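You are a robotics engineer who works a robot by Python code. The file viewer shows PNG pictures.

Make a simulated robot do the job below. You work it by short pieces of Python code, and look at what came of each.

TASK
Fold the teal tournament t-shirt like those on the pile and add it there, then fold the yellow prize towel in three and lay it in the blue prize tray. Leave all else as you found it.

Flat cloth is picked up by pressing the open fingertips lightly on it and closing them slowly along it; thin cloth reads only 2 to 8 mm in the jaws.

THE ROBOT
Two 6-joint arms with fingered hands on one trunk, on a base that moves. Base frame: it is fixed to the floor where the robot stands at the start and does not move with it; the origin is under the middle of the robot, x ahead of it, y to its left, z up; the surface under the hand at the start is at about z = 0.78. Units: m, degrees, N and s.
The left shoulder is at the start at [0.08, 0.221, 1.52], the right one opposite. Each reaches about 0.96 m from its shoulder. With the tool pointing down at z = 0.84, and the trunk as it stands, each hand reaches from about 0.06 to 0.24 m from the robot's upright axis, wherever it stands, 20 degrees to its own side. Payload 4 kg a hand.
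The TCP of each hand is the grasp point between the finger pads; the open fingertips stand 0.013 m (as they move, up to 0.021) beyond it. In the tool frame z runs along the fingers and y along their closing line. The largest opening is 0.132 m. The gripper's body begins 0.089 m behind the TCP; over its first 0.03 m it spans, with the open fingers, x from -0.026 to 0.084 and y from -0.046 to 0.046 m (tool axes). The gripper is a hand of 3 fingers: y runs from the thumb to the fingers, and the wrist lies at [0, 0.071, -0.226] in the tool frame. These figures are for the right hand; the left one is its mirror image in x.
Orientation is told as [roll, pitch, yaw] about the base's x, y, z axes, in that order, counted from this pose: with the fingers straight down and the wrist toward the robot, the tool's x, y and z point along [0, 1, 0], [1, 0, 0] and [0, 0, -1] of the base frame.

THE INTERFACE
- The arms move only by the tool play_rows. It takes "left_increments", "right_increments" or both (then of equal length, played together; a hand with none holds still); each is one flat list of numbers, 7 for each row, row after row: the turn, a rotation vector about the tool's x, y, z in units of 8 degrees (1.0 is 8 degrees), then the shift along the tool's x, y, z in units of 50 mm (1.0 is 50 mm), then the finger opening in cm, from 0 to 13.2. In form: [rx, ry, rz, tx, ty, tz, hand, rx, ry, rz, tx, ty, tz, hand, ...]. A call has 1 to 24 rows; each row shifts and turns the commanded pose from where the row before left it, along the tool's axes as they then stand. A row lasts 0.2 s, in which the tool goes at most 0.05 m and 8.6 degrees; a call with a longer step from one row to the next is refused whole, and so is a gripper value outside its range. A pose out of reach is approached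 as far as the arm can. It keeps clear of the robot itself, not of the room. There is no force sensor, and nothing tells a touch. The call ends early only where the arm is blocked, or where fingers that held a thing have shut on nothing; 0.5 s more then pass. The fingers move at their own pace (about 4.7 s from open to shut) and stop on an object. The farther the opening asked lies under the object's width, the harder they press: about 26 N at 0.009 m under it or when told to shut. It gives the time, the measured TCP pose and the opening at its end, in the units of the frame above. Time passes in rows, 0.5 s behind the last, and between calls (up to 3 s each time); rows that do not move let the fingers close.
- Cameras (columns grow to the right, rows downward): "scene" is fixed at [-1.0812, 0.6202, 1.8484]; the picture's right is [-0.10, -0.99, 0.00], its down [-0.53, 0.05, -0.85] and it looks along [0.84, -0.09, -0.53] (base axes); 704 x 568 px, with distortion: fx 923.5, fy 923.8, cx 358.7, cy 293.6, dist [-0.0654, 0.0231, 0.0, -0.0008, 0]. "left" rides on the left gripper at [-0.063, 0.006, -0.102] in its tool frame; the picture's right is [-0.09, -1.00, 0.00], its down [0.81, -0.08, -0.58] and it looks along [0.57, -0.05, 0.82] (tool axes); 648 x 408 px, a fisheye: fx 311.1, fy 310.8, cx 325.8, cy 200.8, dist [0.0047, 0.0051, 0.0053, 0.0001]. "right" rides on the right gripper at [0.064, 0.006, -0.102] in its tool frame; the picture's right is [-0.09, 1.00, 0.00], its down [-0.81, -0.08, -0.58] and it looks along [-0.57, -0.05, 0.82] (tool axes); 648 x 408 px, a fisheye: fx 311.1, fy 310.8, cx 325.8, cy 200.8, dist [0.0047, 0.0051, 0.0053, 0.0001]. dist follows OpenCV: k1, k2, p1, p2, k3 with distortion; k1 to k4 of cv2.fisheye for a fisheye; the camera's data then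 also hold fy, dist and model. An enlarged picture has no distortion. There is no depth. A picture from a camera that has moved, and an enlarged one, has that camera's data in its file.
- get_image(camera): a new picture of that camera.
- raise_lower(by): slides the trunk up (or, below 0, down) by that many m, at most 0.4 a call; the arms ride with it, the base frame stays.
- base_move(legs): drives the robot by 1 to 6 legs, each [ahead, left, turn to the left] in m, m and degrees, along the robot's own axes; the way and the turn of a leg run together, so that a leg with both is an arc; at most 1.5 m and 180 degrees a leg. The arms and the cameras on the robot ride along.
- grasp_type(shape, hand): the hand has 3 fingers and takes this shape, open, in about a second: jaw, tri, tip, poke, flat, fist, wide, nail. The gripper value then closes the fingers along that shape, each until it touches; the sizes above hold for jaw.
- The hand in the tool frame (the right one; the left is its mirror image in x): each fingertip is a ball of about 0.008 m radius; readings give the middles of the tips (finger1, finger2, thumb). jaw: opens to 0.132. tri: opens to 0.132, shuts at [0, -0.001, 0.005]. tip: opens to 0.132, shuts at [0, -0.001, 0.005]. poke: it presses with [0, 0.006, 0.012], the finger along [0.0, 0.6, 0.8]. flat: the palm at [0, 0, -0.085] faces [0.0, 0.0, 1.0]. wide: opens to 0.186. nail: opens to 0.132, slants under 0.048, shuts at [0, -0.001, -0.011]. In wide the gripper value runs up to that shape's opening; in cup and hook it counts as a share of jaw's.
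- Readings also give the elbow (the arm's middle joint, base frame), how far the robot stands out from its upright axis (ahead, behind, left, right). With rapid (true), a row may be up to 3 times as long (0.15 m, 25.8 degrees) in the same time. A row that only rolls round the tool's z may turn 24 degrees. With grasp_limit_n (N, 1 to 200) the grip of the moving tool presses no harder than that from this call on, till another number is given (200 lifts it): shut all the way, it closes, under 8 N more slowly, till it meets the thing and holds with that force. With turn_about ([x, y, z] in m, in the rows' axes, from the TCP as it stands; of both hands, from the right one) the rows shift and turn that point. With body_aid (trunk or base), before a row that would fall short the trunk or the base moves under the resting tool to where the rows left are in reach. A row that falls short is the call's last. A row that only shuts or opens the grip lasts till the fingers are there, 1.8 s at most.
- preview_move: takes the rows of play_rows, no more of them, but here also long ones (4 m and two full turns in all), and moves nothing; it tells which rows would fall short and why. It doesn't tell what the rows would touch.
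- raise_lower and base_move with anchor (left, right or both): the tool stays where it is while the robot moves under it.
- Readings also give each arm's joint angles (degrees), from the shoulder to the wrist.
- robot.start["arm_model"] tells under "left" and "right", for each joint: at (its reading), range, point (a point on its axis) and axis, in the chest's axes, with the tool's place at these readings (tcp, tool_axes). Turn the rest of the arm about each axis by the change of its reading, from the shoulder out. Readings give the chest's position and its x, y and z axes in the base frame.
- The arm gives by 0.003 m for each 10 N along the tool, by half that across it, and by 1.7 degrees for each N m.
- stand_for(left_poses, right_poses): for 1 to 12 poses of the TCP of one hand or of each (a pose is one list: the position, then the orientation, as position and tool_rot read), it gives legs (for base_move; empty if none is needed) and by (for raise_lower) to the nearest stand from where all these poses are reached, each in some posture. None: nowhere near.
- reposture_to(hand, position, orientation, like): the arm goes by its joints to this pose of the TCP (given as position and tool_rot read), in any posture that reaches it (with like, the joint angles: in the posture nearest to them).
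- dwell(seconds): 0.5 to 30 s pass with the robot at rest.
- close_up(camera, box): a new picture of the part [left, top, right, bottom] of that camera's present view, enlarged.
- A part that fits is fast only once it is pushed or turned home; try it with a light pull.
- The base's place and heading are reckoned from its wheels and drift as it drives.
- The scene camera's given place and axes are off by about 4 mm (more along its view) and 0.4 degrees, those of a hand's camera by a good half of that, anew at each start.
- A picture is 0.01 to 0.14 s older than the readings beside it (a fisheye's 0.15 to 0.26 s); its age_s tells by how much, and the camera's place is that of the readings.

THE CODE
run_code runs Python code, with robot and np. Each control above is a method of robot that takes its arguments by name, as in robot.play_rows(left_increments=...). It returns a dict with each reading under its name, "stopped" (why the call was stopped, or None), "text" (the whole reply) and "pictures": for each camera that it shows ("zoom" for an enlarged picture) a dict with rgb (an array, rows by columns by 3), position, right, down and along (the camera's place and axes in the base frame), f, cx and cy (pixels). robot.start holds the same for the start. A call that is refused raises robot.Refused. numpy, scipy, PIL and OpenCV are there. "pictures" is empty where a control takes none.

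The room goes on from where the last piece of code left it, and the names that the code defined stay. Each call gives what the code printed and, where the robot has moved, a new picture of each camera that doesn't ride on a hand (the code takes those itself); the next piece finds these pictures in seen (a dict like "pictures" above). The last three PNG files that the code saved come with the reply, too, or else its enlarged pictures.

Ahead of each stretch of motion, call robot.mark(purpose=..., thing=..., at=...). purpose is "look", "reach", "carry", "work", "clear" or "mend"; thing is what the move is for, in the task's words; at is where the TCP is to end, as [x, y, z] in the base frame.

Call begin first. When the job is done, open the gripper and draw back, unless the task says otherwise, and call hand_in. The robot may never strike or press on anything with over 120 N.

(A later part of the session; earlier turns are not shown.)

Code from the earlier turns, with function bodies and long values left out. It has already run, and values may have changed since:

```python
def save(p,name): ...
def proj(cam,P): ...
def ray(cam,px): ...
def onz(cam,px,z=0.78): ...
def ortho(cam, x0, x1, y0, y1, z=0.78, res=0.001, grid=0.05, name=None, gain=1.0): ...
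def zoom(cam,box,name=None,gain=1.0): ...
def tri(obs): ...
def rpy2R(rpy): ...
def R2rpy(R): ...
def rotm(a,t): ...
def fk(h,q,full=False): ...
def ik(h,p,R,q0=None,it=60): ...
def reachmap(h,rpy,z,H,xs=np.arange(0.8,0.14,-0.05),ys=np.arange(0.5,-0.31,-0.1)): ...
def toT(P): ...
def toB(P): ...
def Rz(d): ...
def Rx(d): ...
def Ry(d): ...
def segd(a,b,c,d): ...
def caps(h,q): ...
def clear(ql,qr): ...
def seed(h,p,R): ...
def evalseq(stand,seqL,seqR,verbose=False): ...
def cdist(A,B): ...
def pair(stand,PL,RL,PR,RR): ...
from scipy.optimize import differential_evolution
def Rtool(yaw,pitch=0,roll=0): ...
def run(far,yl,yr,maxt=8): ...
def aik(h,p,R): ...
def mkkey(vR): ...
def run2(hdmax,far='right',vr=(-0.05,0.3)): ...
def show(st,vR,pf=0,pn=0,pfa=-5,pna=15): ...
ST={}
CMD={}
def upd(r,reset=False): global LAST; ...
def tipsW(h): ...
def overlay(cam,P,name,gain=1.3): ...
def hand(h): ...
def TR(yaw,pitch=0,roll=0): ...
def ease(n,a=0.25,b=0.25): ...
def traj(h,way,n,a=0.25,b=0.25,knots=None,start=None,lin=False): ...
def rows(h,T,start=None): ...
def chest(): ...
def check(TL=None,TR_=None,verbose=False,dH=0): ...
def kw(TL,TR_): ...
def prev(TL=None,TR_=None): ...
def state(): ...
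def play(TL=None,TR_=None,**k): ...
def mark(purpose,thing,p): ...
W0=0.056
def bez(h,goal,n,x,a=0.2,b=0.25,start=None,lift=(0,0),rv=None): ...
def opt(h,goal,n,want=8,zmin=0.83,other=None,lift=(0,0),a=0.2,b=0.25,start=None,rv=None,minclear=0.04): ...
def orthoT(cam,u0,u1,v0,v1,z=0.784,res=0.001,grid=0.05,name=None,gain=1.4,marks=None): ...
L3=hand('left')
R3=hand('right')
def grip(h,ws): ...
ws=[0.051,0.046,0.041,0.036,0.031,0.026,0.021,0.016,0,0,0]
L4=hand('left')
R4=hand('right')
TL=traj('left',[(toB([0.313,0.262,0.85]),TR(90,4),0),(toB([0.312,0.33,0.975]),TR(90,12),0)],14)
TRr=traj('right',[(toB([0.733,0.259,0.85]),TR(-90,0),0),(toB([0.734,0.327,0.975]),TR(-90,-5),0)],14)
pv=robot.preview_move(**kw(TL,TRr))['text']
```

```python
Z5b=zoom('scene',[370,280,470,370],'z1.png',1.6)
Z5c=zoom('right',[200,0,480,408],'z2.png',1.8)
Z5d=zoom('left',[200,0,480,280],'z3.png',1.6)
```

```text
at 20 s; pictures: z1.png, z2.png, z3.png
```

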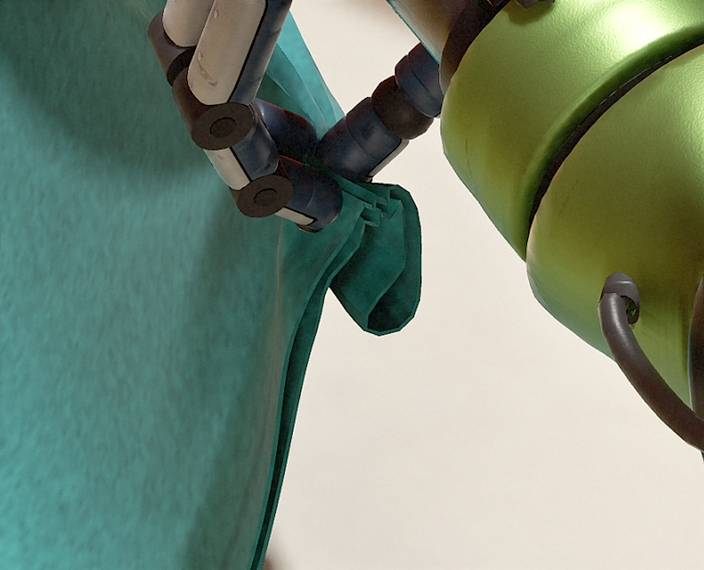

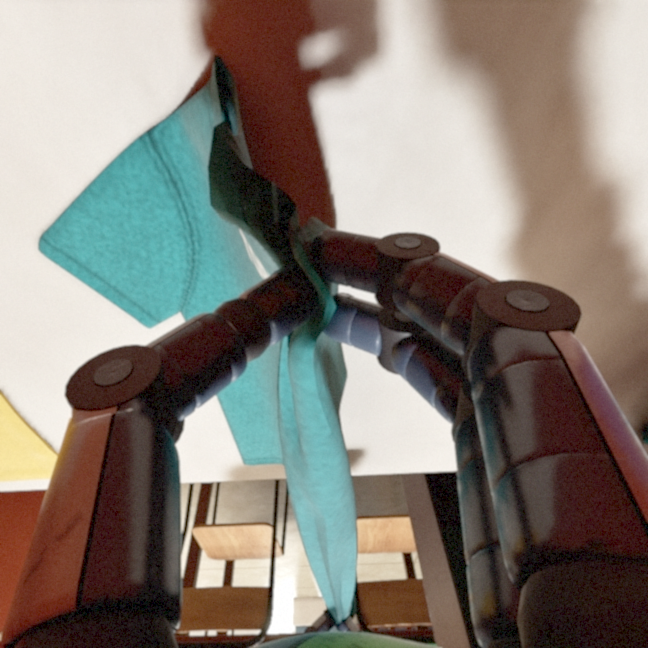

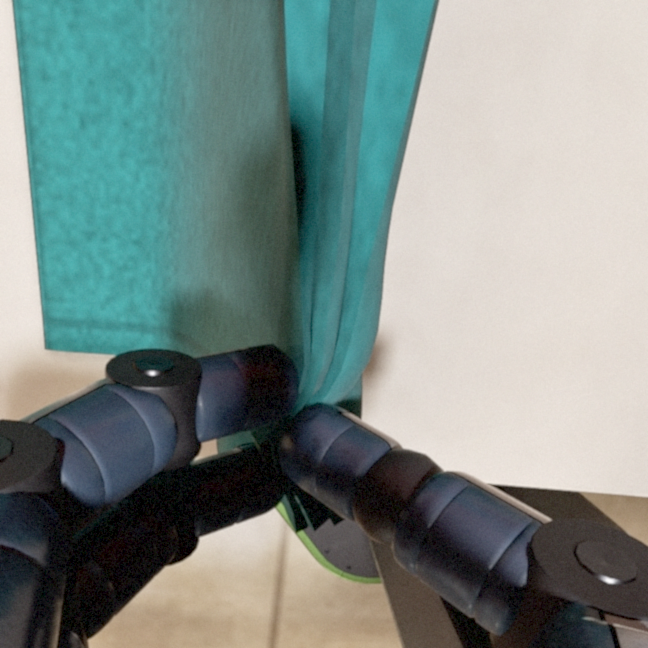

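```python
wayv=[(0.303,0.945,4),(0.205,0.843,18),(0.135,0.806,8)]
TL=traj('left',[(toB([0.312,v,z]),TR(90,p,ro),0) for (v,z,ro),p in zip(wayv,(10,3,0))],20,a=0.15,b=0.25)
TRr=traj('right',[(toB([0.734,v-0.003,z]),TR(-90,p,ro),0) for (v,z,ro),p in zip(wayv,(-4,-2,0))],20,a=0.15,b=0.25)
check(TL,TRr)
pv=robot.preview_move(**kw(TL,TRr))['text']; print(pv)
if 'would fall short' not in pv:
    mark('work','teal tournament t-shirt',TL[-1][0])
    play(TL,TRr)
    L6=hand('left'); R6=hand('right'); overlay(L6,tipsW('left'),'z2.png',1.6); overlay(R6,tipsW('right'),'z3.png',1.6)
    Z6=zoom('scene',[330,220,600,430],'z1.png',1.4)
```

```text
left margin [15 17 19 22 25 28 30 33 35 37 38 40 41 41 41 40 39 39 39 38] maxstep mm/deg 17 2.1 qend [-69.  -4.  83.  31. -65. 109.]
right margin [34 34 35 36 37 38 39 40 40 40 40 40 39 40 40 40 40 40 40 40] maxstep mm/deg 17 2.1 qend [ 36.  14.  58.  50. -75.  79.]
clear [181 179 176 172 167 163 159 153 142 132 123 115 110 110 109 108 107 107 106 106]
every row is in reach
left fingertips at the last pose, as now bent (base frame): [[0.295, 0.196, 0.804], [0.271, 0.192, 0.804], [0.285, 0.181, 0.805]]
right fingertips at the last pose, as now bent (base frame): [[0.714, 0.251, 0.802], [0.69, 0.245, 0.801], [0.699, 0.262, 0.807]]
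left T [0.3126 0.1344 0.806 ] err mm [ 0.6 -0.6  0. ] rot err [ 0.3  0.1 -0.1] w 0.0098 tips [[-0.012, 0.0066, 0.0028], [0.0118, 0.0081, 0.0025], [0.0003, -0.0062, -0.0005]]
right T [0.734  0.1308 0.8053] err mm [-0.  -1.2 -0.7] rot err [0.1 0.2 0.1] w 0.0097 tips [[0.0122, 0.0077, 0.0024], [-0.0118, 0.0082, 0.0032], [0.0007, -0.0062, 0.0]]
t 24.1 H 1.5199 stopped None
at 24 s; pictures: scene, z2.png, z3.png, z1.png
```

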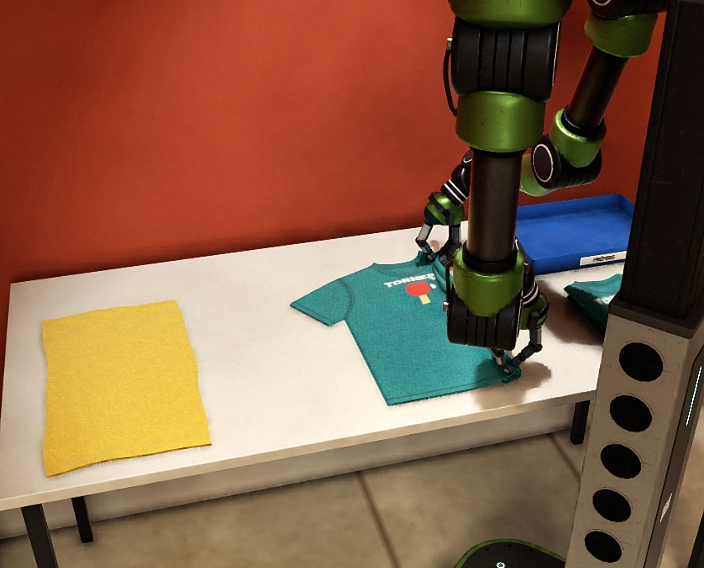

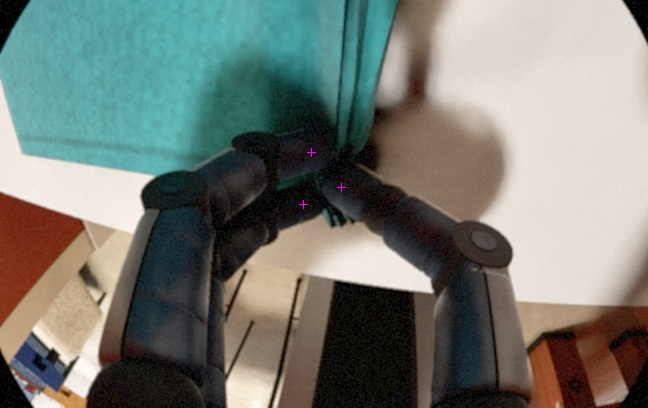

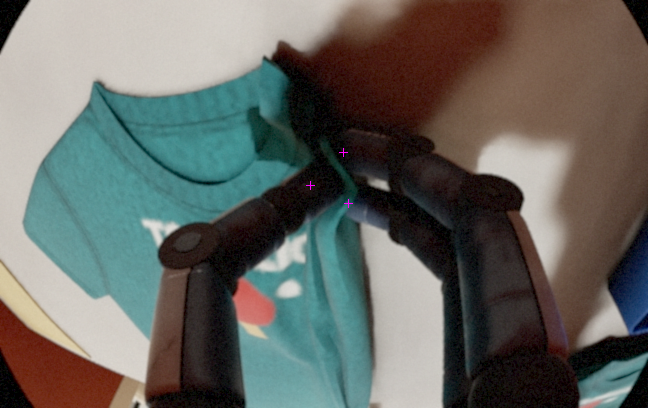

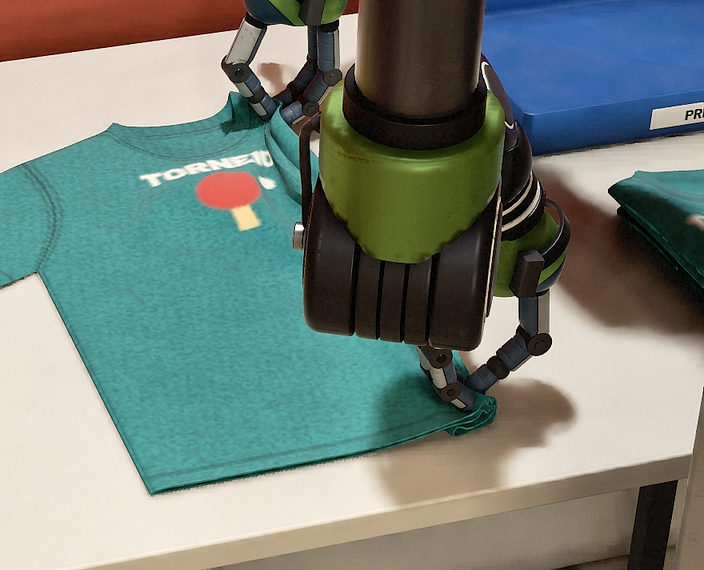

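```python
Z6b=zoom('scene',[460,335,560,410],'z1.png',1.6)
Z6c=zoom('scene',[370,235,470,315],'z2.png',1.6)
```

```text
at 24 s; pictures: z1.png, z2.png
```

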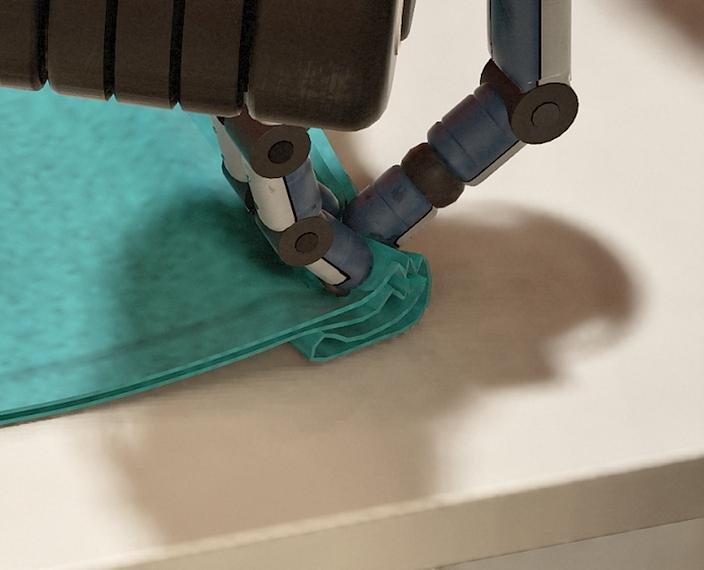

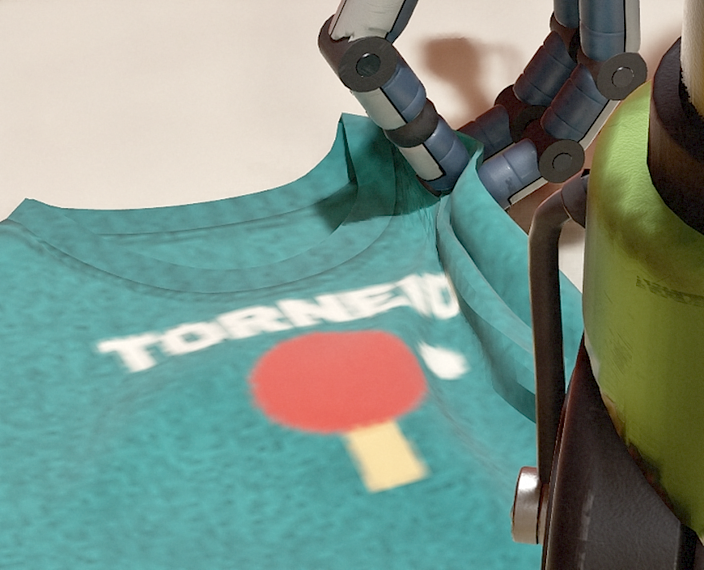

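```python
print('hemL',toT(onz(Z6,(152,493),0.783)[0]),'pitL',toT(onz(Z6,(37,272),0.783)[0]),'colL',toT(onz(Z6,(114,124),0.786)[0]),toT(onz(R6,(96,82),0.786)[0]),toT(onz(L6,(23,154),0.783)[0]))
def release(h,goal,n_open=6,n=12,w1=W0,up=0.03,wmid=0.042):
    p,R,w=CMD[h]; w=max(ST[h+'_gripper_width'],w)
    T=[(p,R,x) for x in np.linspace(w,wmid,n_open+1)[1:]]
    T2=traj(h,[(p+[0,0,up]+0.08*(goal[0]-p)*[1,1,0],R,w1),goal],n,start=T[-1],a=0.3,b=0.3)
    T2=[(p_,R_,min(w1,wmid+0.0056*(i+1))) for i,(p_,R_,w_) in enumerate(T2)]
    return T+T2
TL=release('left',(toB([0.314,0.30,0.842]),TR(90),W0))
TRr=release('right',(toB([0.730,0.297,0.842]),TR(-90),W0))
check(TL,TRr)
pv=robot.preview_move(**kw(TL,TRr))['text']; print(pv)
if 'would fall short' not in pv:
    mark('clear','teal tournament t-shirt',CMD['left'][0]+[0,0,0.03])
    play(TL,TRr)
    L7=hand('left'); R7=hand('right'); overlay(L7,tipsW('left'),'z2.png',1.6); overlay(R7,tipsW('right'),'z3.png',1.6)
    Z7=zoom('scene',[280,220,560,430],'z1.png',1.4)
```

```text
hemL [0.2887 0.3871 0.783 ] pitL [0.579  0.3919 0.783 ] colL [0.7815 0.267  0.786 ] [0.7879 0.2502 0.786 ] [0.2878 0.385  0.783 ]
left margin [39 39 39 39 39 39 39 39 40 43 42 40 38 35 31 28 26 26] maxstep mm/deg 26 1.1 qend [-33. -11.  94.  40. -89.  80.]
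right margin [41 41 41 41 41 41 40 39 38 39 40 42 44 46 49 51 52 53] maxstep mm/deg 26 1.1 qend [ 12.  20.  57.  40. -62. 104.]
clear [107 107 107 107 107 107 104  97  90  97 108 122 139 157 178 193 203 206]
every row is in reach
left fingertips at the last pose, as now bent (base frame): [[0.268, 0.358, 0.839], [0.244, 0.355, 0.839], [0.259, 0.343, 0.842]]
right fingertips at the last pose, as now bent (base frame): [[0.681, 0.412, 0.839], [0.658, 0.407, 0.839], [0.667, 0.424, 0.842]]
left T [0.3138 0.2993 0.8424] err mm [-0.2 -0.7  0.4] rot err [ 0.   0.  -0.1] w 0.0548 tips [[-0.0126, 0.0361, 0.005], [0.0125, 0.0357, 0.0055], [-0.0002, -0.0371, 0.0036]]
right T [0.7302 0.2961 0.8422] err mm [ 0.2 -0.9  0.2] rot err [ 0.1 -0.1  0.1] w 0.0544 tips [[0.0121, 0.036, 0.0054], [-0.0117, 0.0357, 0.0062], [0.0001, -0.0355, 0.0037]]
t 30.2 H 1.5199 stopped None
at 30 s; pictures: scene, z2.png, z3.png, z1.png
```

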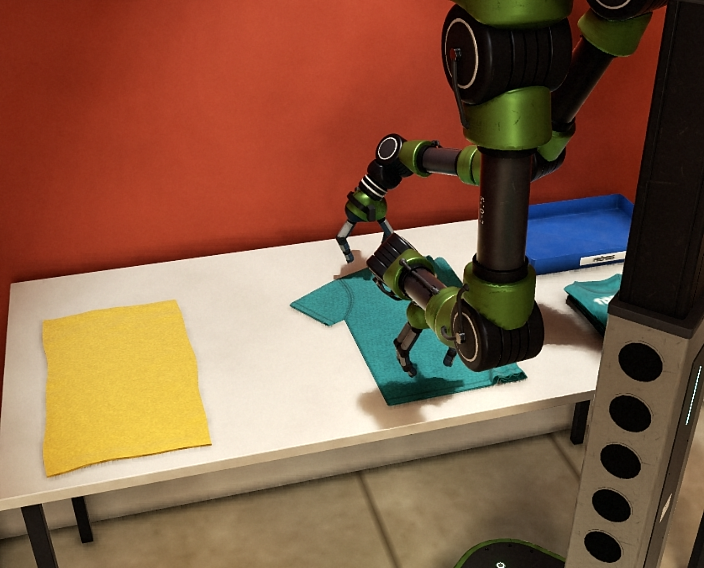

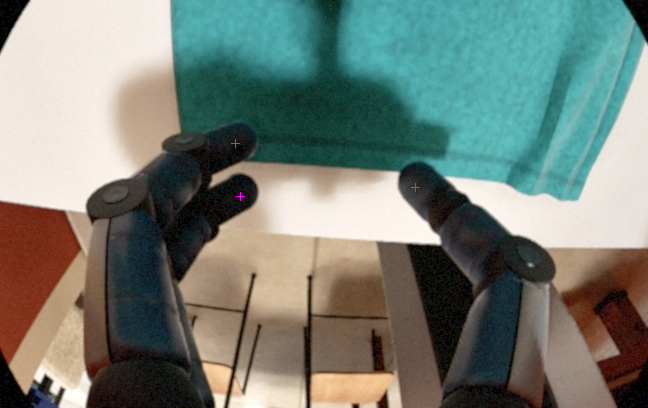

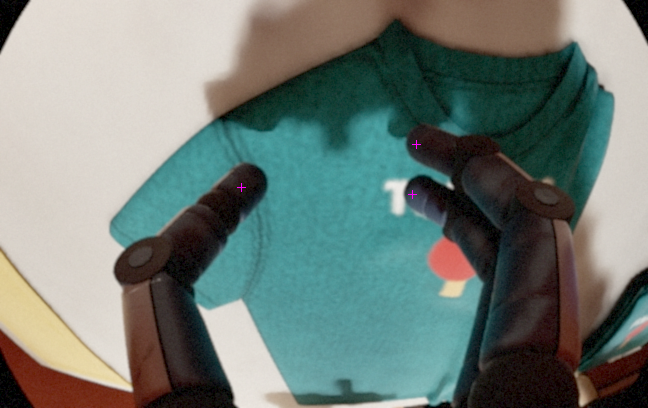

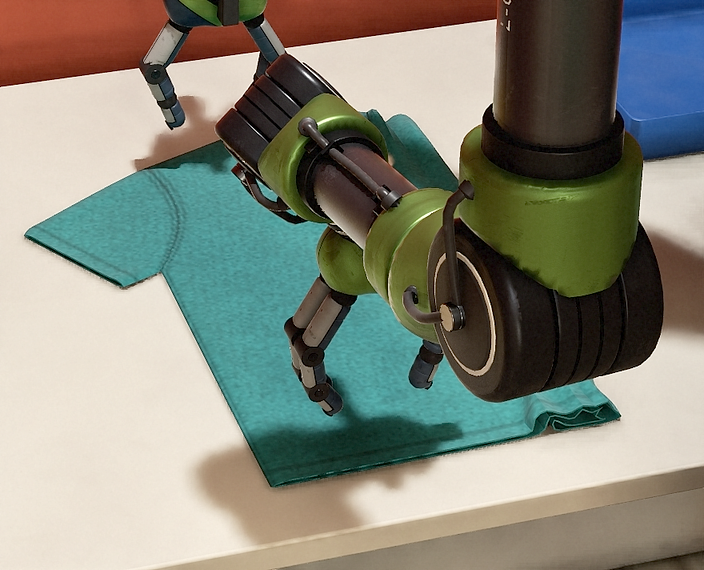

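```python
Z7b=zoom('scene',[465,345,545,405],'z1.png',1.6)
orthoT(L7,0.22,0.50,0.03,0.45,res=0.0006,name='z2.png',marks=toT(tipsW('left')))
orthoT(R7,0.28,0.83,0.03,0.52,res=0.0007,name='z3.png',marks=toT(tipsW('right')))
```

```text
at 30 s; pictures: z1.png, z2.png, z3.png
```

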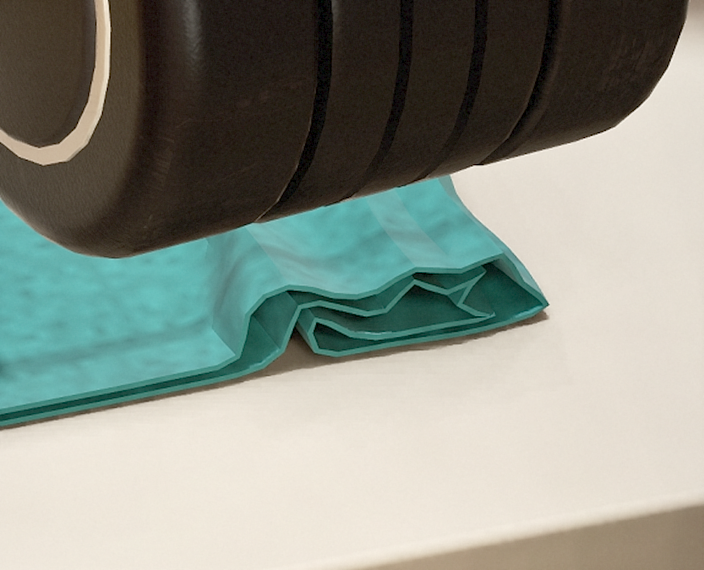

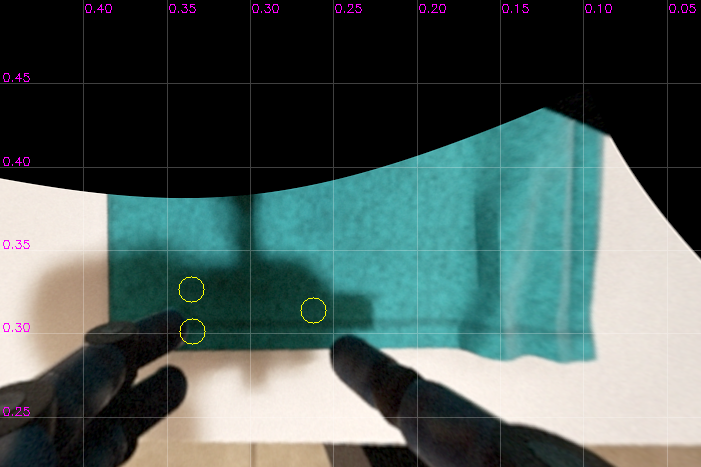

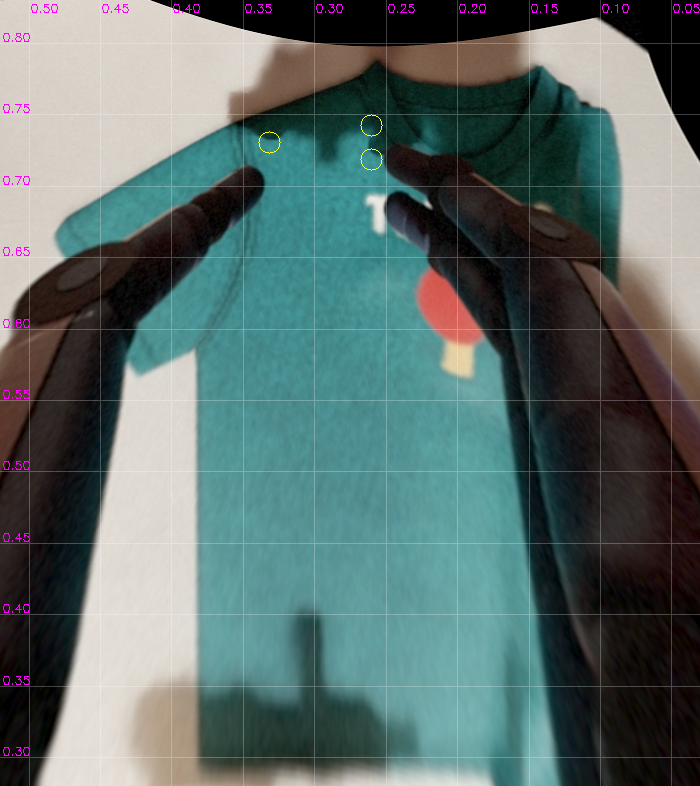

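```python
TL=traj('left',[(toB([0.315,0.297,0.7935]),TR(90),W0)],6,a=0.2,b=0.7)
TRr=traj('right',[(toB([0.731,0.297,0.7935]),TR(-90),W0)],6,a=0.2,b=0.7)
ws=[0.051,0.046,0.041,0.036,0.031,0.026,0.021,0.016,0,0]
TL+= [(TL[-1][0],TL[-1][1],W0)]+[(TL[-1][0],TL[-1][1],w) for w in ws]
TRr+=[(TRr[-1][0],TRr[-1][1],W0)]+[(TRr[-1][0],TRr[-1][1],w) for w in ws]
check(TL,TRr)
pv=robot.preview_move(**kw(TL,TRr))['text']; print(pv)
if 'would fall short' not in pv:
    mark('reach','teal tournament t-shirt',TL[-1][0])
    play(TL,TRr)
    L8=hand('left'); R8=hand('right'); overlay(L8,tipsW('left'),'z2.png',1.6); overlay(R8,tipsW('right'),'z3.png',1.6)
    Z8=zoom('scene',[380,320,540,430],'z1.png',1.4)
```

```text
left margin [27 29 30 32 32 33 33 33 33 33 33 33 33 33 33 33 33] maxstep mm/deg 14 0.0 qend [-34.  -9.  84.  40. -82.  76.]
right margin [53 49 44 41 38 37 37 37 37 37 37 37 37 37 37 37 37] maxstep mm/deg 14 0.0 qend [ 12.  26.  39.  45. -53.  94.]
clear [208 214 220 225 229 231 231 231 231 231 231 231 231 231 231 231 231]
every row is in reach
left fingertips at the last pose, as now bent (base frame): [[0.265, 0.384, 0.789], [0.241, 0.38, 0.789], [0.266, 0.31, 0.79]]
right fingertips at the last pose, as now bent (base frame): [[0.687, 0.385, 0.788], [0.663, 0.381, 0.787], [0.663, 0.454, 0.789]]
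left T [0.3149 0.2964 0.794 ] err mm [-0.1 -0.6  0.5] rot err [ 0.1  0.  -0.1] w 0.01 tips [[-0.0119, 0.0065, 0.0028], [0.0123, 0.0084, 0.0031], [0.0002, -0.0072, -0.0004]]
right T [0.7312 0.2959 0.7938] err mm [ 0.2 -1.1  0.3] rot err [ 0.1 -0.1  0.1] w 0.0131 tips [[0.012, 0.0095, 0.0027], [-0.0116, 0.0096, 0.0026], [0.0001, -0.008, 0.0015]]
t 36.6 H 1.5199 stopped None
at 39 s; pictures: scene, z2.png, z3.png, z1.png
```

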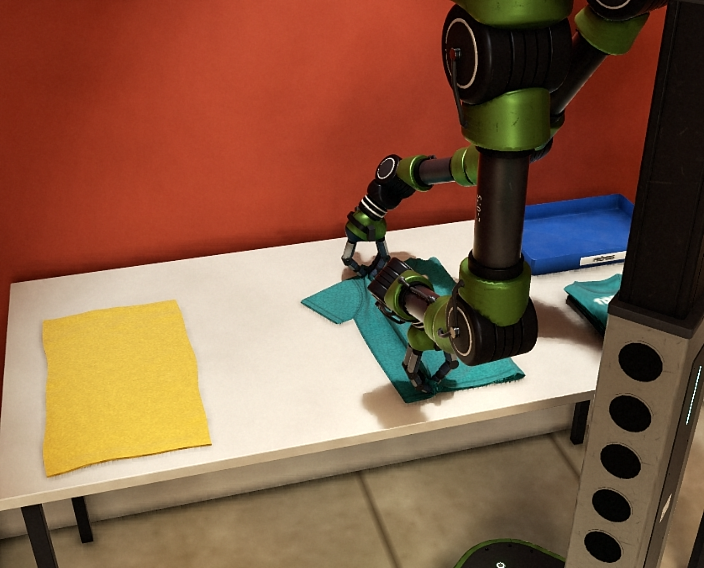

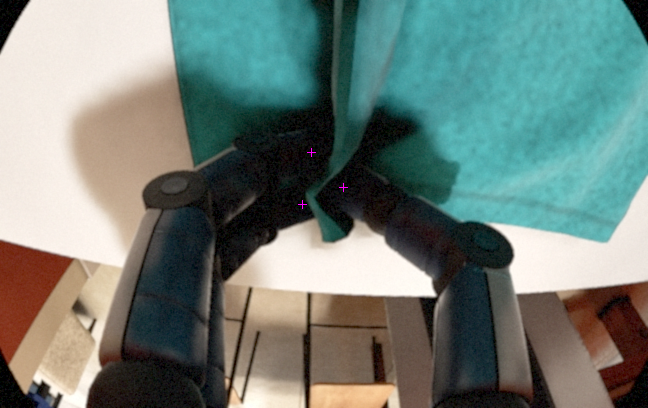

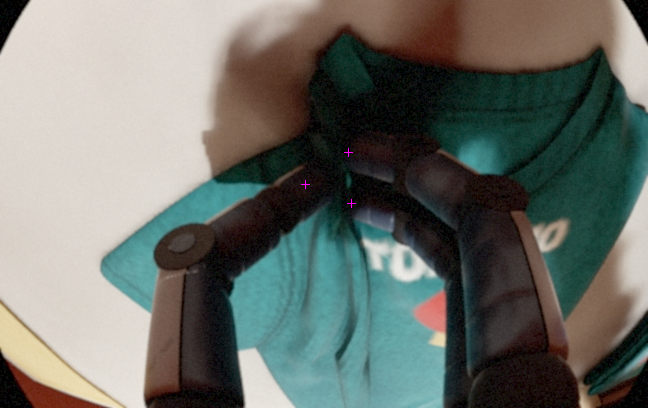

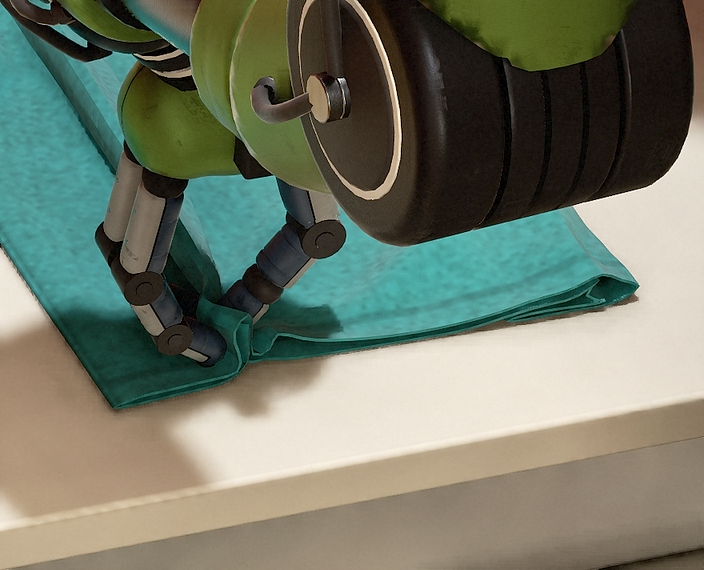

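```python
Z8b=zoom('scene',[400,360,470,420],'z1.png',1.8)
orthoT(L8,0.22,0.50,0.03,0.45,res=0.0006,z=0.787,name='z2.png',marks=toT(tipsW('left')))
orthoT(R8,0.40,0.83,0.03,0.52,res=0.0007,z=0.787,name='z3.png',marks=toT(tipsW('right')))
print(toT(onz(Z8,(639,287),0.784)[0]))
```

```text
[0.3011 0.1103 0.784 ]
at 40 s; pictures: z1.png, z2.png, z3.png
```

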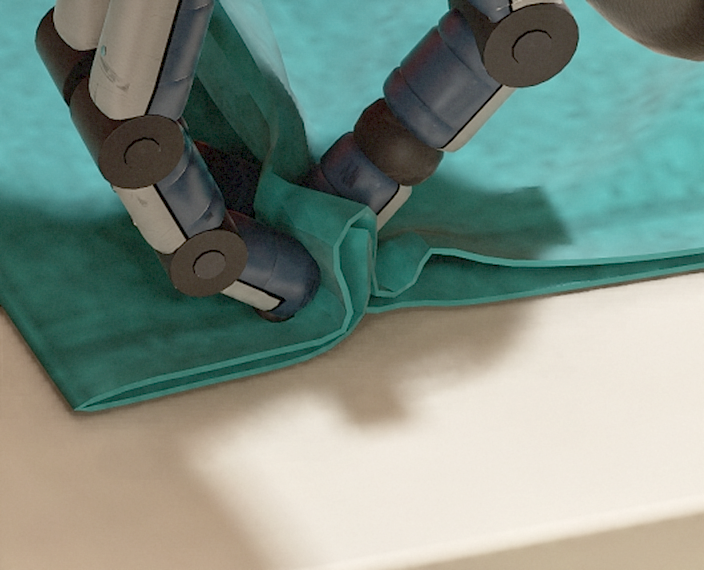

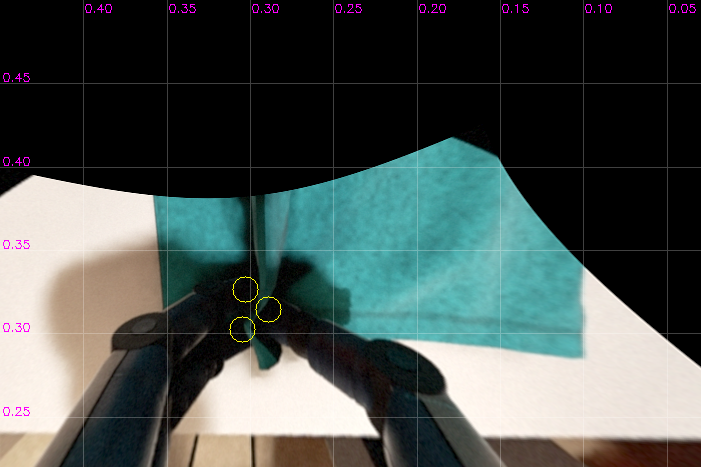

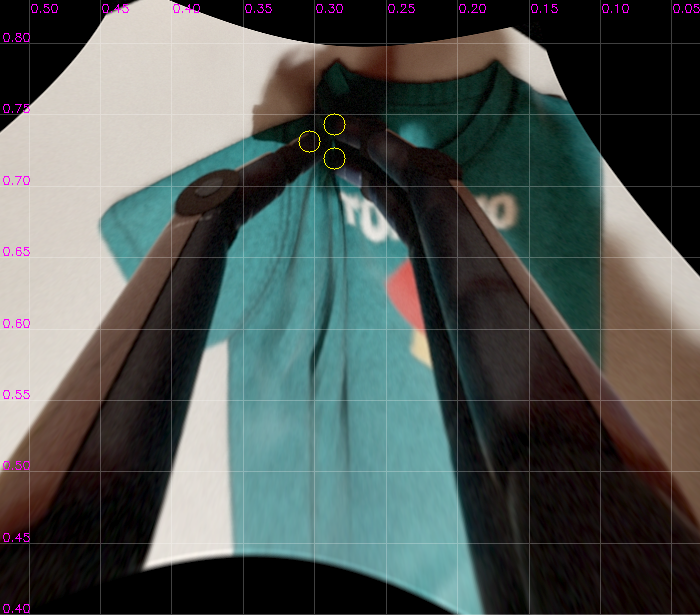

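```python
wayv=[(0.265,0.842,-2),(0.195,0.918,-6),(0.135,0.972,-9),(0.095,0.962,-10)]
TL=traj('left',[(toB([0.314,v,z-dz]),TR(90,p,ro),0) for (v,z,ro),p,dz in zip(wayv,(2,6,9,10),(0,0.002,0.008,0.003))],18,a=0.2,b=0.25)
TRr=traj('right',[(toB([0.732,v,z]),TR(-90,p,ro*0.3),0) for (v,z,ro),p in zip(wayv,(0,0,0,0))],18,a=0.2,b=0.25)
check(TL,TRr)
pv=robot.preview_move(**kw(TL,TRr))['text']; print(pv)
if 'would fall short' not in pv:
    mark('work','teal tournament t-shirt',TL[-1][0])
    play(TL,TRr)
    L9=hand('left'); R9=hand('right'); overlay(L9,tipsW('left'),'z2.png',1.6); overlay(R9,tipsW('right'),'z3.png',1.6)
    Z9=zoom('scene',[370,170,620,420],'z1.png',1.5)
```

```text
left margin [32 32 32 31 31 31 32 32 33 34 35 33 31 31 32 33 34 34] maxstep mm/deg 22 1.1 qend [-67. -14. 113.  42. -69. 110.]
right margin [39 43 48 52 48 45 41 38 35 32 28 25 22 20 19 18 18 18] maxstep mm/deg 23 0.2 qend [ 35.   9.  94.  37. -97. 102.]
clear [228 222 212 201 191 177 161 145 130 115 100  85  73  63  54  48  46  44]
every row is in reach
left fingertips at the last pose, as now bent (base frame): [[0.304, 0.156, 0.957], [0.281, 0.152, 0.953], [0.294, 0.141, 0.96]]
right fingertips at the last pose, as now bent (base frame): [[0.718, 0.211, 0.959], [0.695, 0.207, 0.959], [0.703, 0.227, 0.96]]
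left T [0.3146 0.0944 0.9592] err mm [ 0.6 -0.6  0.2] rot err [-0.1  0.3 -0.2] w 0.0098 tips [[-0.0119, 0.0065, 0.0028], [0.0123, 0.0084, 0.0031], [0.0, -0.006, 0.0004]]
right T [0.7323 0.0935 0.9614] err mm [ 0.3 -1.5 -0.6] rot err [0.  0.3 0.2] w 0.0126 tips [[0.012, 0.0095, 0.0027], [-0.0116, 0.0096, 0.0026], [0.0001, -0.008, 0.0015]]
t 44.1 H 1.5199 stopped None
at 45 s; pictures: scene, z2.png, z3.png, z1.png
```

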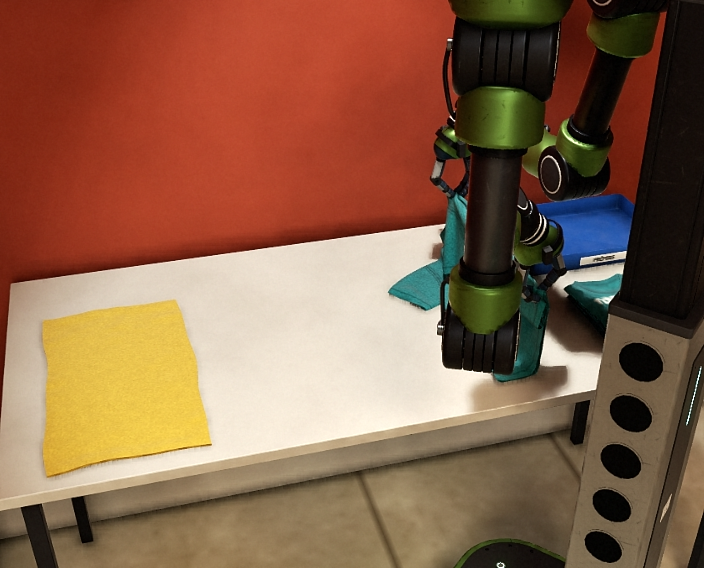

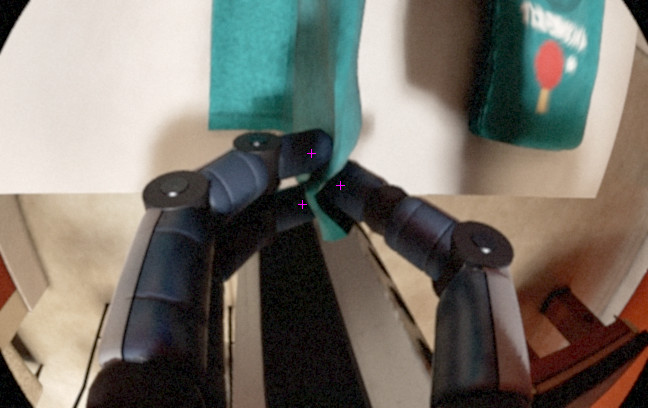

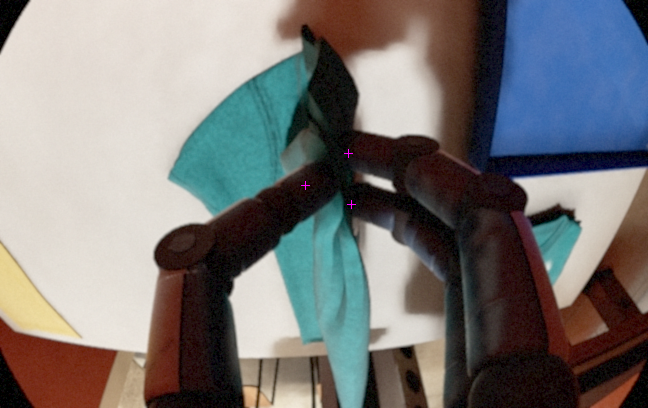

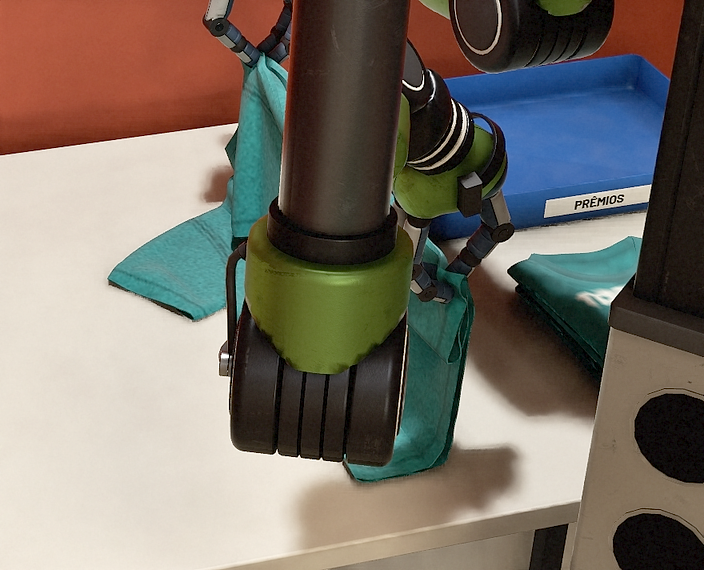

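```python
print('flap edge L cam',toT(onz(L9,[(209,129),(213,0)],0.783)))
print('flap R cam',toT(onz(R9,[(168,179),(303,341),(278,247),(300,55)],0.783)))
print('scene',toT(onz(Z9,[(108,282),(193,321),(355,480),(447,462)],0.783)))
Z9b=zoom('scene',[480,280,580,390],'z1.png',1.7)
orthoT(L9,0.22,0.62,-0.35,0.25,res=0.0008,z=0.811,name='z2.png')
Z9c=zoom('right',[160,0,420,300],'z3.png',1.8)
```

```text
flap edge L cam [[0.2963 0.1684 0.783 ]
 [0.4143 0.168  0.783 ]]
flap R cam [[0.651  0.2672 0.783 ]
 [0.3003 0.1641 0.783 ]
 [0.5371 0.1612 0.783 ]
 [0.7576 0.1044 0.783 ]]
scene [[0.6522 0.2738 0.783 ]
 [0.5657 0.2182 0.783 ]
 [0.3013 0.1689 0.783 ]
 [0.303  0.0847 0.783 ]]
at 45 s; pictures: z1.png, z2.png, z3.png
```

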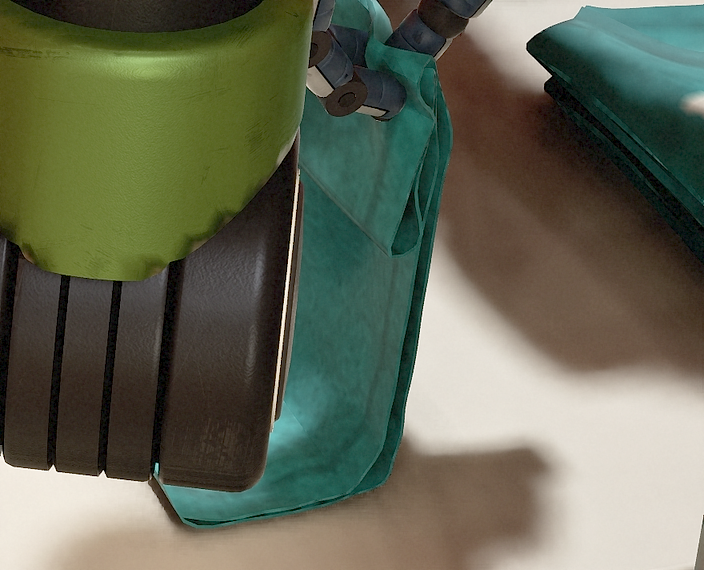

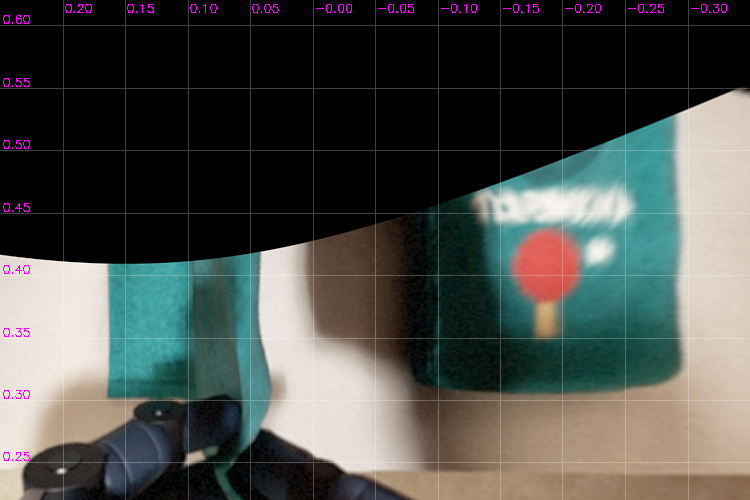

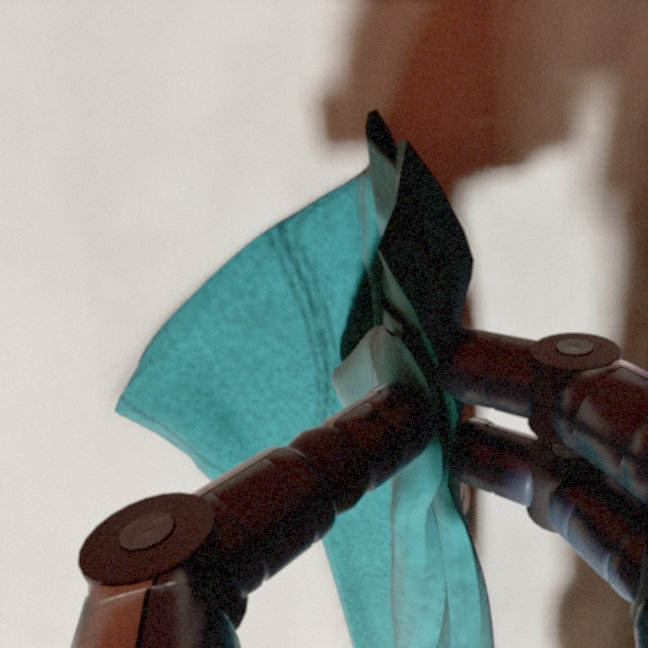

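```python
wayv=[(0.145,0.915,-14),(0.212,0.846,-18),(0.261,0.808,-8)]
TL=traj('left',[(toB([0.314,v,z]),TR(90,p,ro),0) for (v,z,ro),p in zip(wayv,(7,2,0))],18,a=0.15,b=0.25)
TRr=traj('right',[(toB([0.733,v,z]),TR(-90,p,ro*0.8),0) for (v,z,ro),p in zip(wayv,(0,0,0))],18,a=0.15,b=0.25)
check(TL,TRr)
pv=robot.preview_move(**kw(TL,TRr))['text']; print(pv)
if 'would fall short' not in pv:
    mark('work','teal tournament t-shirt',TL[-1][0])
    play(TL,TRr)
    L10=hand('left'); R10=hand('right'); overlay(L10,tipsW('left'),'z2.png',1.6); overlay(R10,tipsW('right'),'z3.png',1.6)
    Z10=zoom('scene',[400,330,550,420],'z1.png',1.5)
```

```text
left margin [34 35 36 38 40 40 39 37 36 34 32 30 30 31 31 31 31 31] maxstep mm/deg 16 2.6 qend [-35.  -9.  84.  48. -84.  76.]
right margin [19 20 22 24 27 29 31 34 36 39 42 44 47 50 51 49 48 47] maxstep mm/deg 16 2.0 qend [ 13.  22.  49.  35. -60. 102.]
clear [ 47  55  66  78  91 104 118 132 147 162 177 192 203 213 219 222 223 224]
every row is in reach
left fingertips at the last pose, as now bent (base frame): [[0.275, 0.32, 0.804], [0.251, 0.316, 0.804], [0.265, 0.305, 0.809]]
right fingertips at the last pose, as now bent (base frame): [[0.691, 0.375, 0.806], [0.667, 0.371, 0.806], [0.676, 0.391, 0.806]]
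left T [0.314  0.2607 0.8082] err mm [ 0.  -0.3  0.2] rot err [ 0.  -0.1  0.2] w 0.0098 tips [[-0.0119, 0.0065, 0.0028], [0.0123, 0.0084, 0.0031], [0.0, -0.006, 0.0004]]
right T [0.7339 0.2604 0.8085] err mm [ 0.9 -0.6  0.5] rot err [0.1 0.1 0.1] w 0.0125 tips [[0.012, 0.0095, 0.0027], [-0.0116, 0.0096, 0.0026], [-0.0001, -0.0073, -0.0001]]
t 49.1 H 1.5199 stopped None
at 49 s; pictures: scene, z2.png, z3.png, z1.png
```

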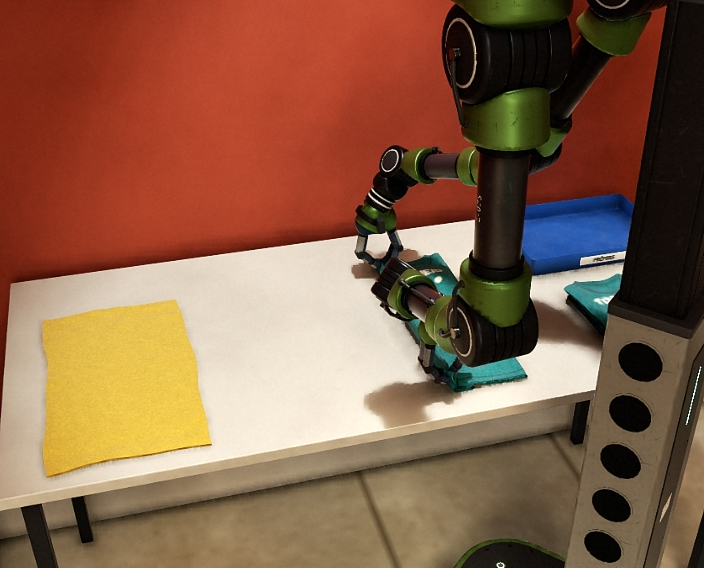

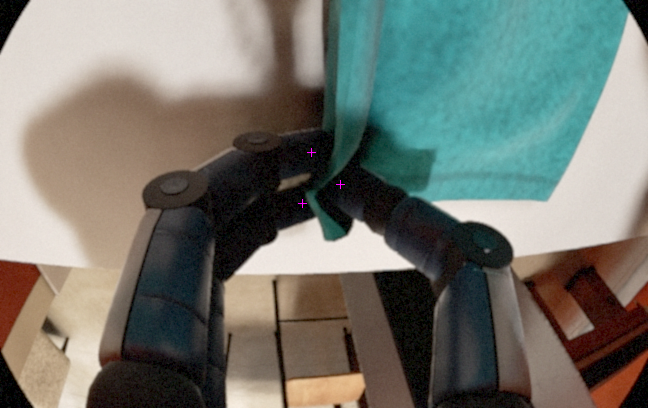

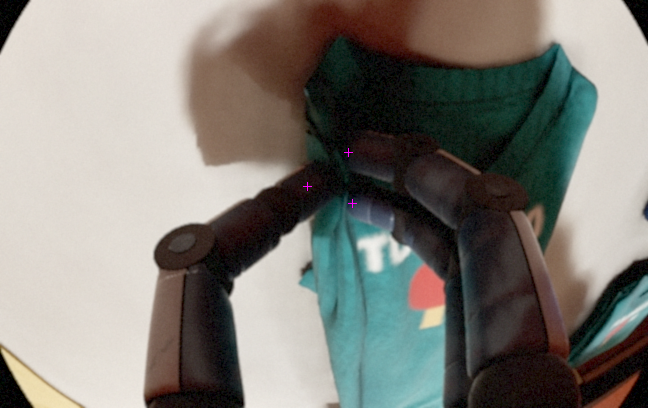

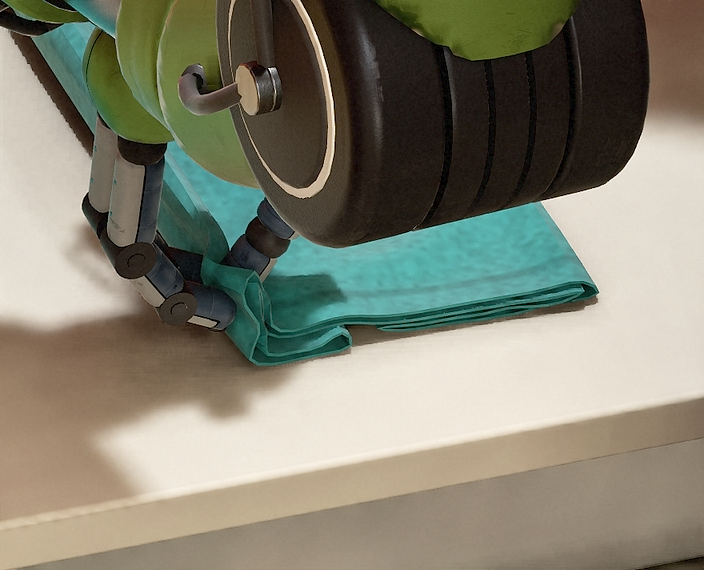

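```python
vc=0.197; vp=-0.185; dd=0.068
def posesA(x):
    # x: u,v,hd,H, leanL,leanR, toeL,toeR, pitchTop, pitchPileTop, pitchPileEnd
    st=x[:4]; out=[]
    for u,c,z,pt in ((0.532,vc,0.80,0),(0.62,vc,0.92,x[8]*0.5),(0.71,vc,1.045,x[8]),(0.53,vp,1.075,x[9]),(0.43,vp,0.94,(x[9]+x[10])/2),(0.335,vp,0.835,x[10])):
        out.append(pair(st,(u,c+dd,z),Rtool(x[6],pt,-x[4]),(u,c-dd,z),Rtool(-x[7],pt,x[5])))
    return out
def costA(x): return -min(min(a,b,c*600) for a,b,c,_,_ in posesA(x))
r=differential_evolution(costA,[(-0.05,0.2),(-0.1,0.2),(-25,25),(1.35,1.585),(5,18),(5,18),(0,12),(0,12),(0,60),(0,60),(-10,40)],maxiter=40,popsize=6,seed=1,polish=False,tol=0.01)
print(round(-r.fun,1),np.round(r.x,2))
for o in posesA(r.x): print('   ',round(o[0]),round(o[1]),round(o[2],3),o[3],o[4])
def seqIK(h,stand,seq,q):
    u,v,hd,H=stand; Rb=Rz(hd); o=np.array([u,v,H]); out=[]
    for p,R in seq:
        q,e,mg=ik(h,Rb.T@(np.array(p)-o),Rb.T@R,q); out.append((q,mg if e<1e-3 else -99))
    return out
for lean,yaw in ((15,165),(20,160)):
    st=(0.08,0.02,0,1.45); print('thumb far, short way',lean,yaw)
    pts=((0.532,vc,0.80),(0.62,vc,0.92),(0.71,vc,1.045),(0.62,0,1.07),(0.53,vp,1.075),(0.43,vp,0.94),(0.335,vp,0.835))
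    A=seqIK('left',st,[((u,c+dd,z),Rtool(yaw,0,-lean)) for u,c,z in pts],[0,10,80,50,-50,130])
    B=seqIK('right',st,[((u,c-dd,z),Rtool(-yaw,0,lean)) for u,c,z in pts],[-30,10,80,0,-50,150])
    for (qa,ma),(qb,mb) in zip(A,B): print(np.round(qa),round(ma),np.round(qb),round(mb),round(clear(qa,qb),3))
```

```text
8.5 [ 0.18  0.01  9.63  1.58 16.74 17.55 11.47 11.56 48.67 52.89 21.22]
    12 13 0.03 (102, 42, 6) (82, 43, 28)
    9 33 0.029 (106, 83, 6) (82, 83, 29)
    18 38 0.017 (97, 100, 5) (77, 99, 31)
    36 9 0.014 (77, 111, -68) (106, 131, -61)
    33 12 0.023 (66, 97, -74) (103, 113, -76)
    28 19 0.03 (58, 79, -79) (93, 94, -88)
thumb far, short way 15 165
[ 18.  -8.  94.  39. -59. 139.] 33 [-40.   4.  82. -11. -41. 215.] -43 0.093
[ 15.   5. 100.  32. -72. 155.] 17 [-33.  14.  88.  -2. -57. 204.] -32 0.093
[ 12.  23.  97.  29. -83. 165.] 7 [-28.  30.  85.   2. -69. 198.] -26 0.093
[-13.  13. 117.  12. -85. 188.] -16 [ -8.  12. 118.  15. -87. 184.] -12 0.093
[-42.  14. 116.  -9. -85. 210.] -38 [  22.    3.  131.   35. -100.  165.] 7 0.093
[-54.  -4. 114. -18. -67. 225.] -53 [ 32. -21. 128.  39. -84. 143.] 19 0.093
[-69. -12. 104. -32. -57. 248.] -76 [ 49. -33. 118.  46. -79. 115.] 29 0.093
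thumb far, short way 20 160
[ 22.  -6.  91.  48. -64. 131.] 41 [-37.   2.  82.   1. -34. 203.] -31 0.091
[ 18.   6.  97.  41. -74. 148.] 24 [-30.  12.  89.   7. -52. 196.] -24 0.091
[ 15.  23.  94.  38. -84. 160.] 12 [-25.  29.  86.  10. -66. 193.] -21 0.091
[-10.  11. 117.  21. -83. 183.] -11 [ -5.  11. 118.  24. -84. 180.] -8 0.091
[-40.  11. 118.  -1. -80. 206.] -34 [  26.    4.  128.   44. -100.  162.] 10 0.091
[-51.  -7. 115. -12. -60. 220.] -48 [ 36. -18. 125.  47. -89. 138.] 22 0.091
[-66. -15. 105. -30. -48. 245.] -73 [ 53. -29. 115.  50. -88. 111.] 27 0.089
at 49 s; pictures: none, as the robot has not moved
```

```python
dd=0.073
def posesA(x):
    st=x[:4]; out=[]
    for u,c,z,pt in ((0.532,vc,0.80,2),(0.59,vc,0.92,x[8]*0.55),(0.66,vc,1.045,x[8]),(0.60,0,1.075,(x[8]+x[9])/2),(0.555,vp,1.065,x[9]),(0.44,vp,0.94,(x[9]+x[10])/2),(0.33,vp,0.835,x[10])):
        out.append(pair(st,(u,c+dd,z),Rtool(x[6],pt,-x[4]),(u,c-dd,z),Rtool(-x[7],pt,x[5])))
    return out
def costA(x): return -min(min(a,b,c*500) for a,b,c,_,_ in posesA(x))+0.03*(x[8]+x[9])
for Hb in ((1.519,1.52),(1.5,1.58)):
    r=differential_evolution(costA,[(0.05,0.18),(-0.06,0.2),(-15,25),Hb,(5,14),(5,14),(0,10),(0,10),(0,60),(0,60),(-10,30)],maxiter=40,popsize=6,seed=2,polish=False,tol=0.005)
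    print(round(-r.fun,1),np.round(r.x,2))
    for o in posesA(r.x): print('   ',round(o[0]),round(o[1]),round(o[2],3),o[3],o[4])
```

```text
2.7 [ 0.08  0.   11.01  1.52 13.94 13.92  8.8   9.73 51.96 53.04 21.71]
    8 14 0.026 (105, 36, 1) (92, 44, 22)
    6 24 0.023 (109, 84, 3) (91, 86, 26)
    15 28 0.012 (100, 101, 2) (87, 101, 28)
    18 18 0.012 (97, 115, -27) (97, 128, 4)
    26 8 0.012 (89, 105, -54) (107, 131, -38)
    31 8 0.02 (84, 99, -59) (107, 121, -47)
    36 11 0.025 (79, 87, -65) (104, 107, -57)
5.1 [ 0.16 -0.02 13.44  1.58 13.86 13.78  9.25  9.1  44.41 45.28 18.24]
    8 12 0.025 (98, 37, 4) (80, 42, 29)
    8 31 0.024 (107, 83, 6) (84, 84, 33)
    11 29 0.016 (104, 102, 5) (86, 102, 34)
    17 17 0.016 (98, 118, -27) (92, 130, 11)
    27 10 0.016 (88, 109, -58) (105, 132, -45)
    36 15 0.021 (79, 98, -66) (100, 117, -61)
    33 23 0.025 (68, 82, -74) (89, 98, -84)
at 49 s; pictures: none, as the robot has not moved
```

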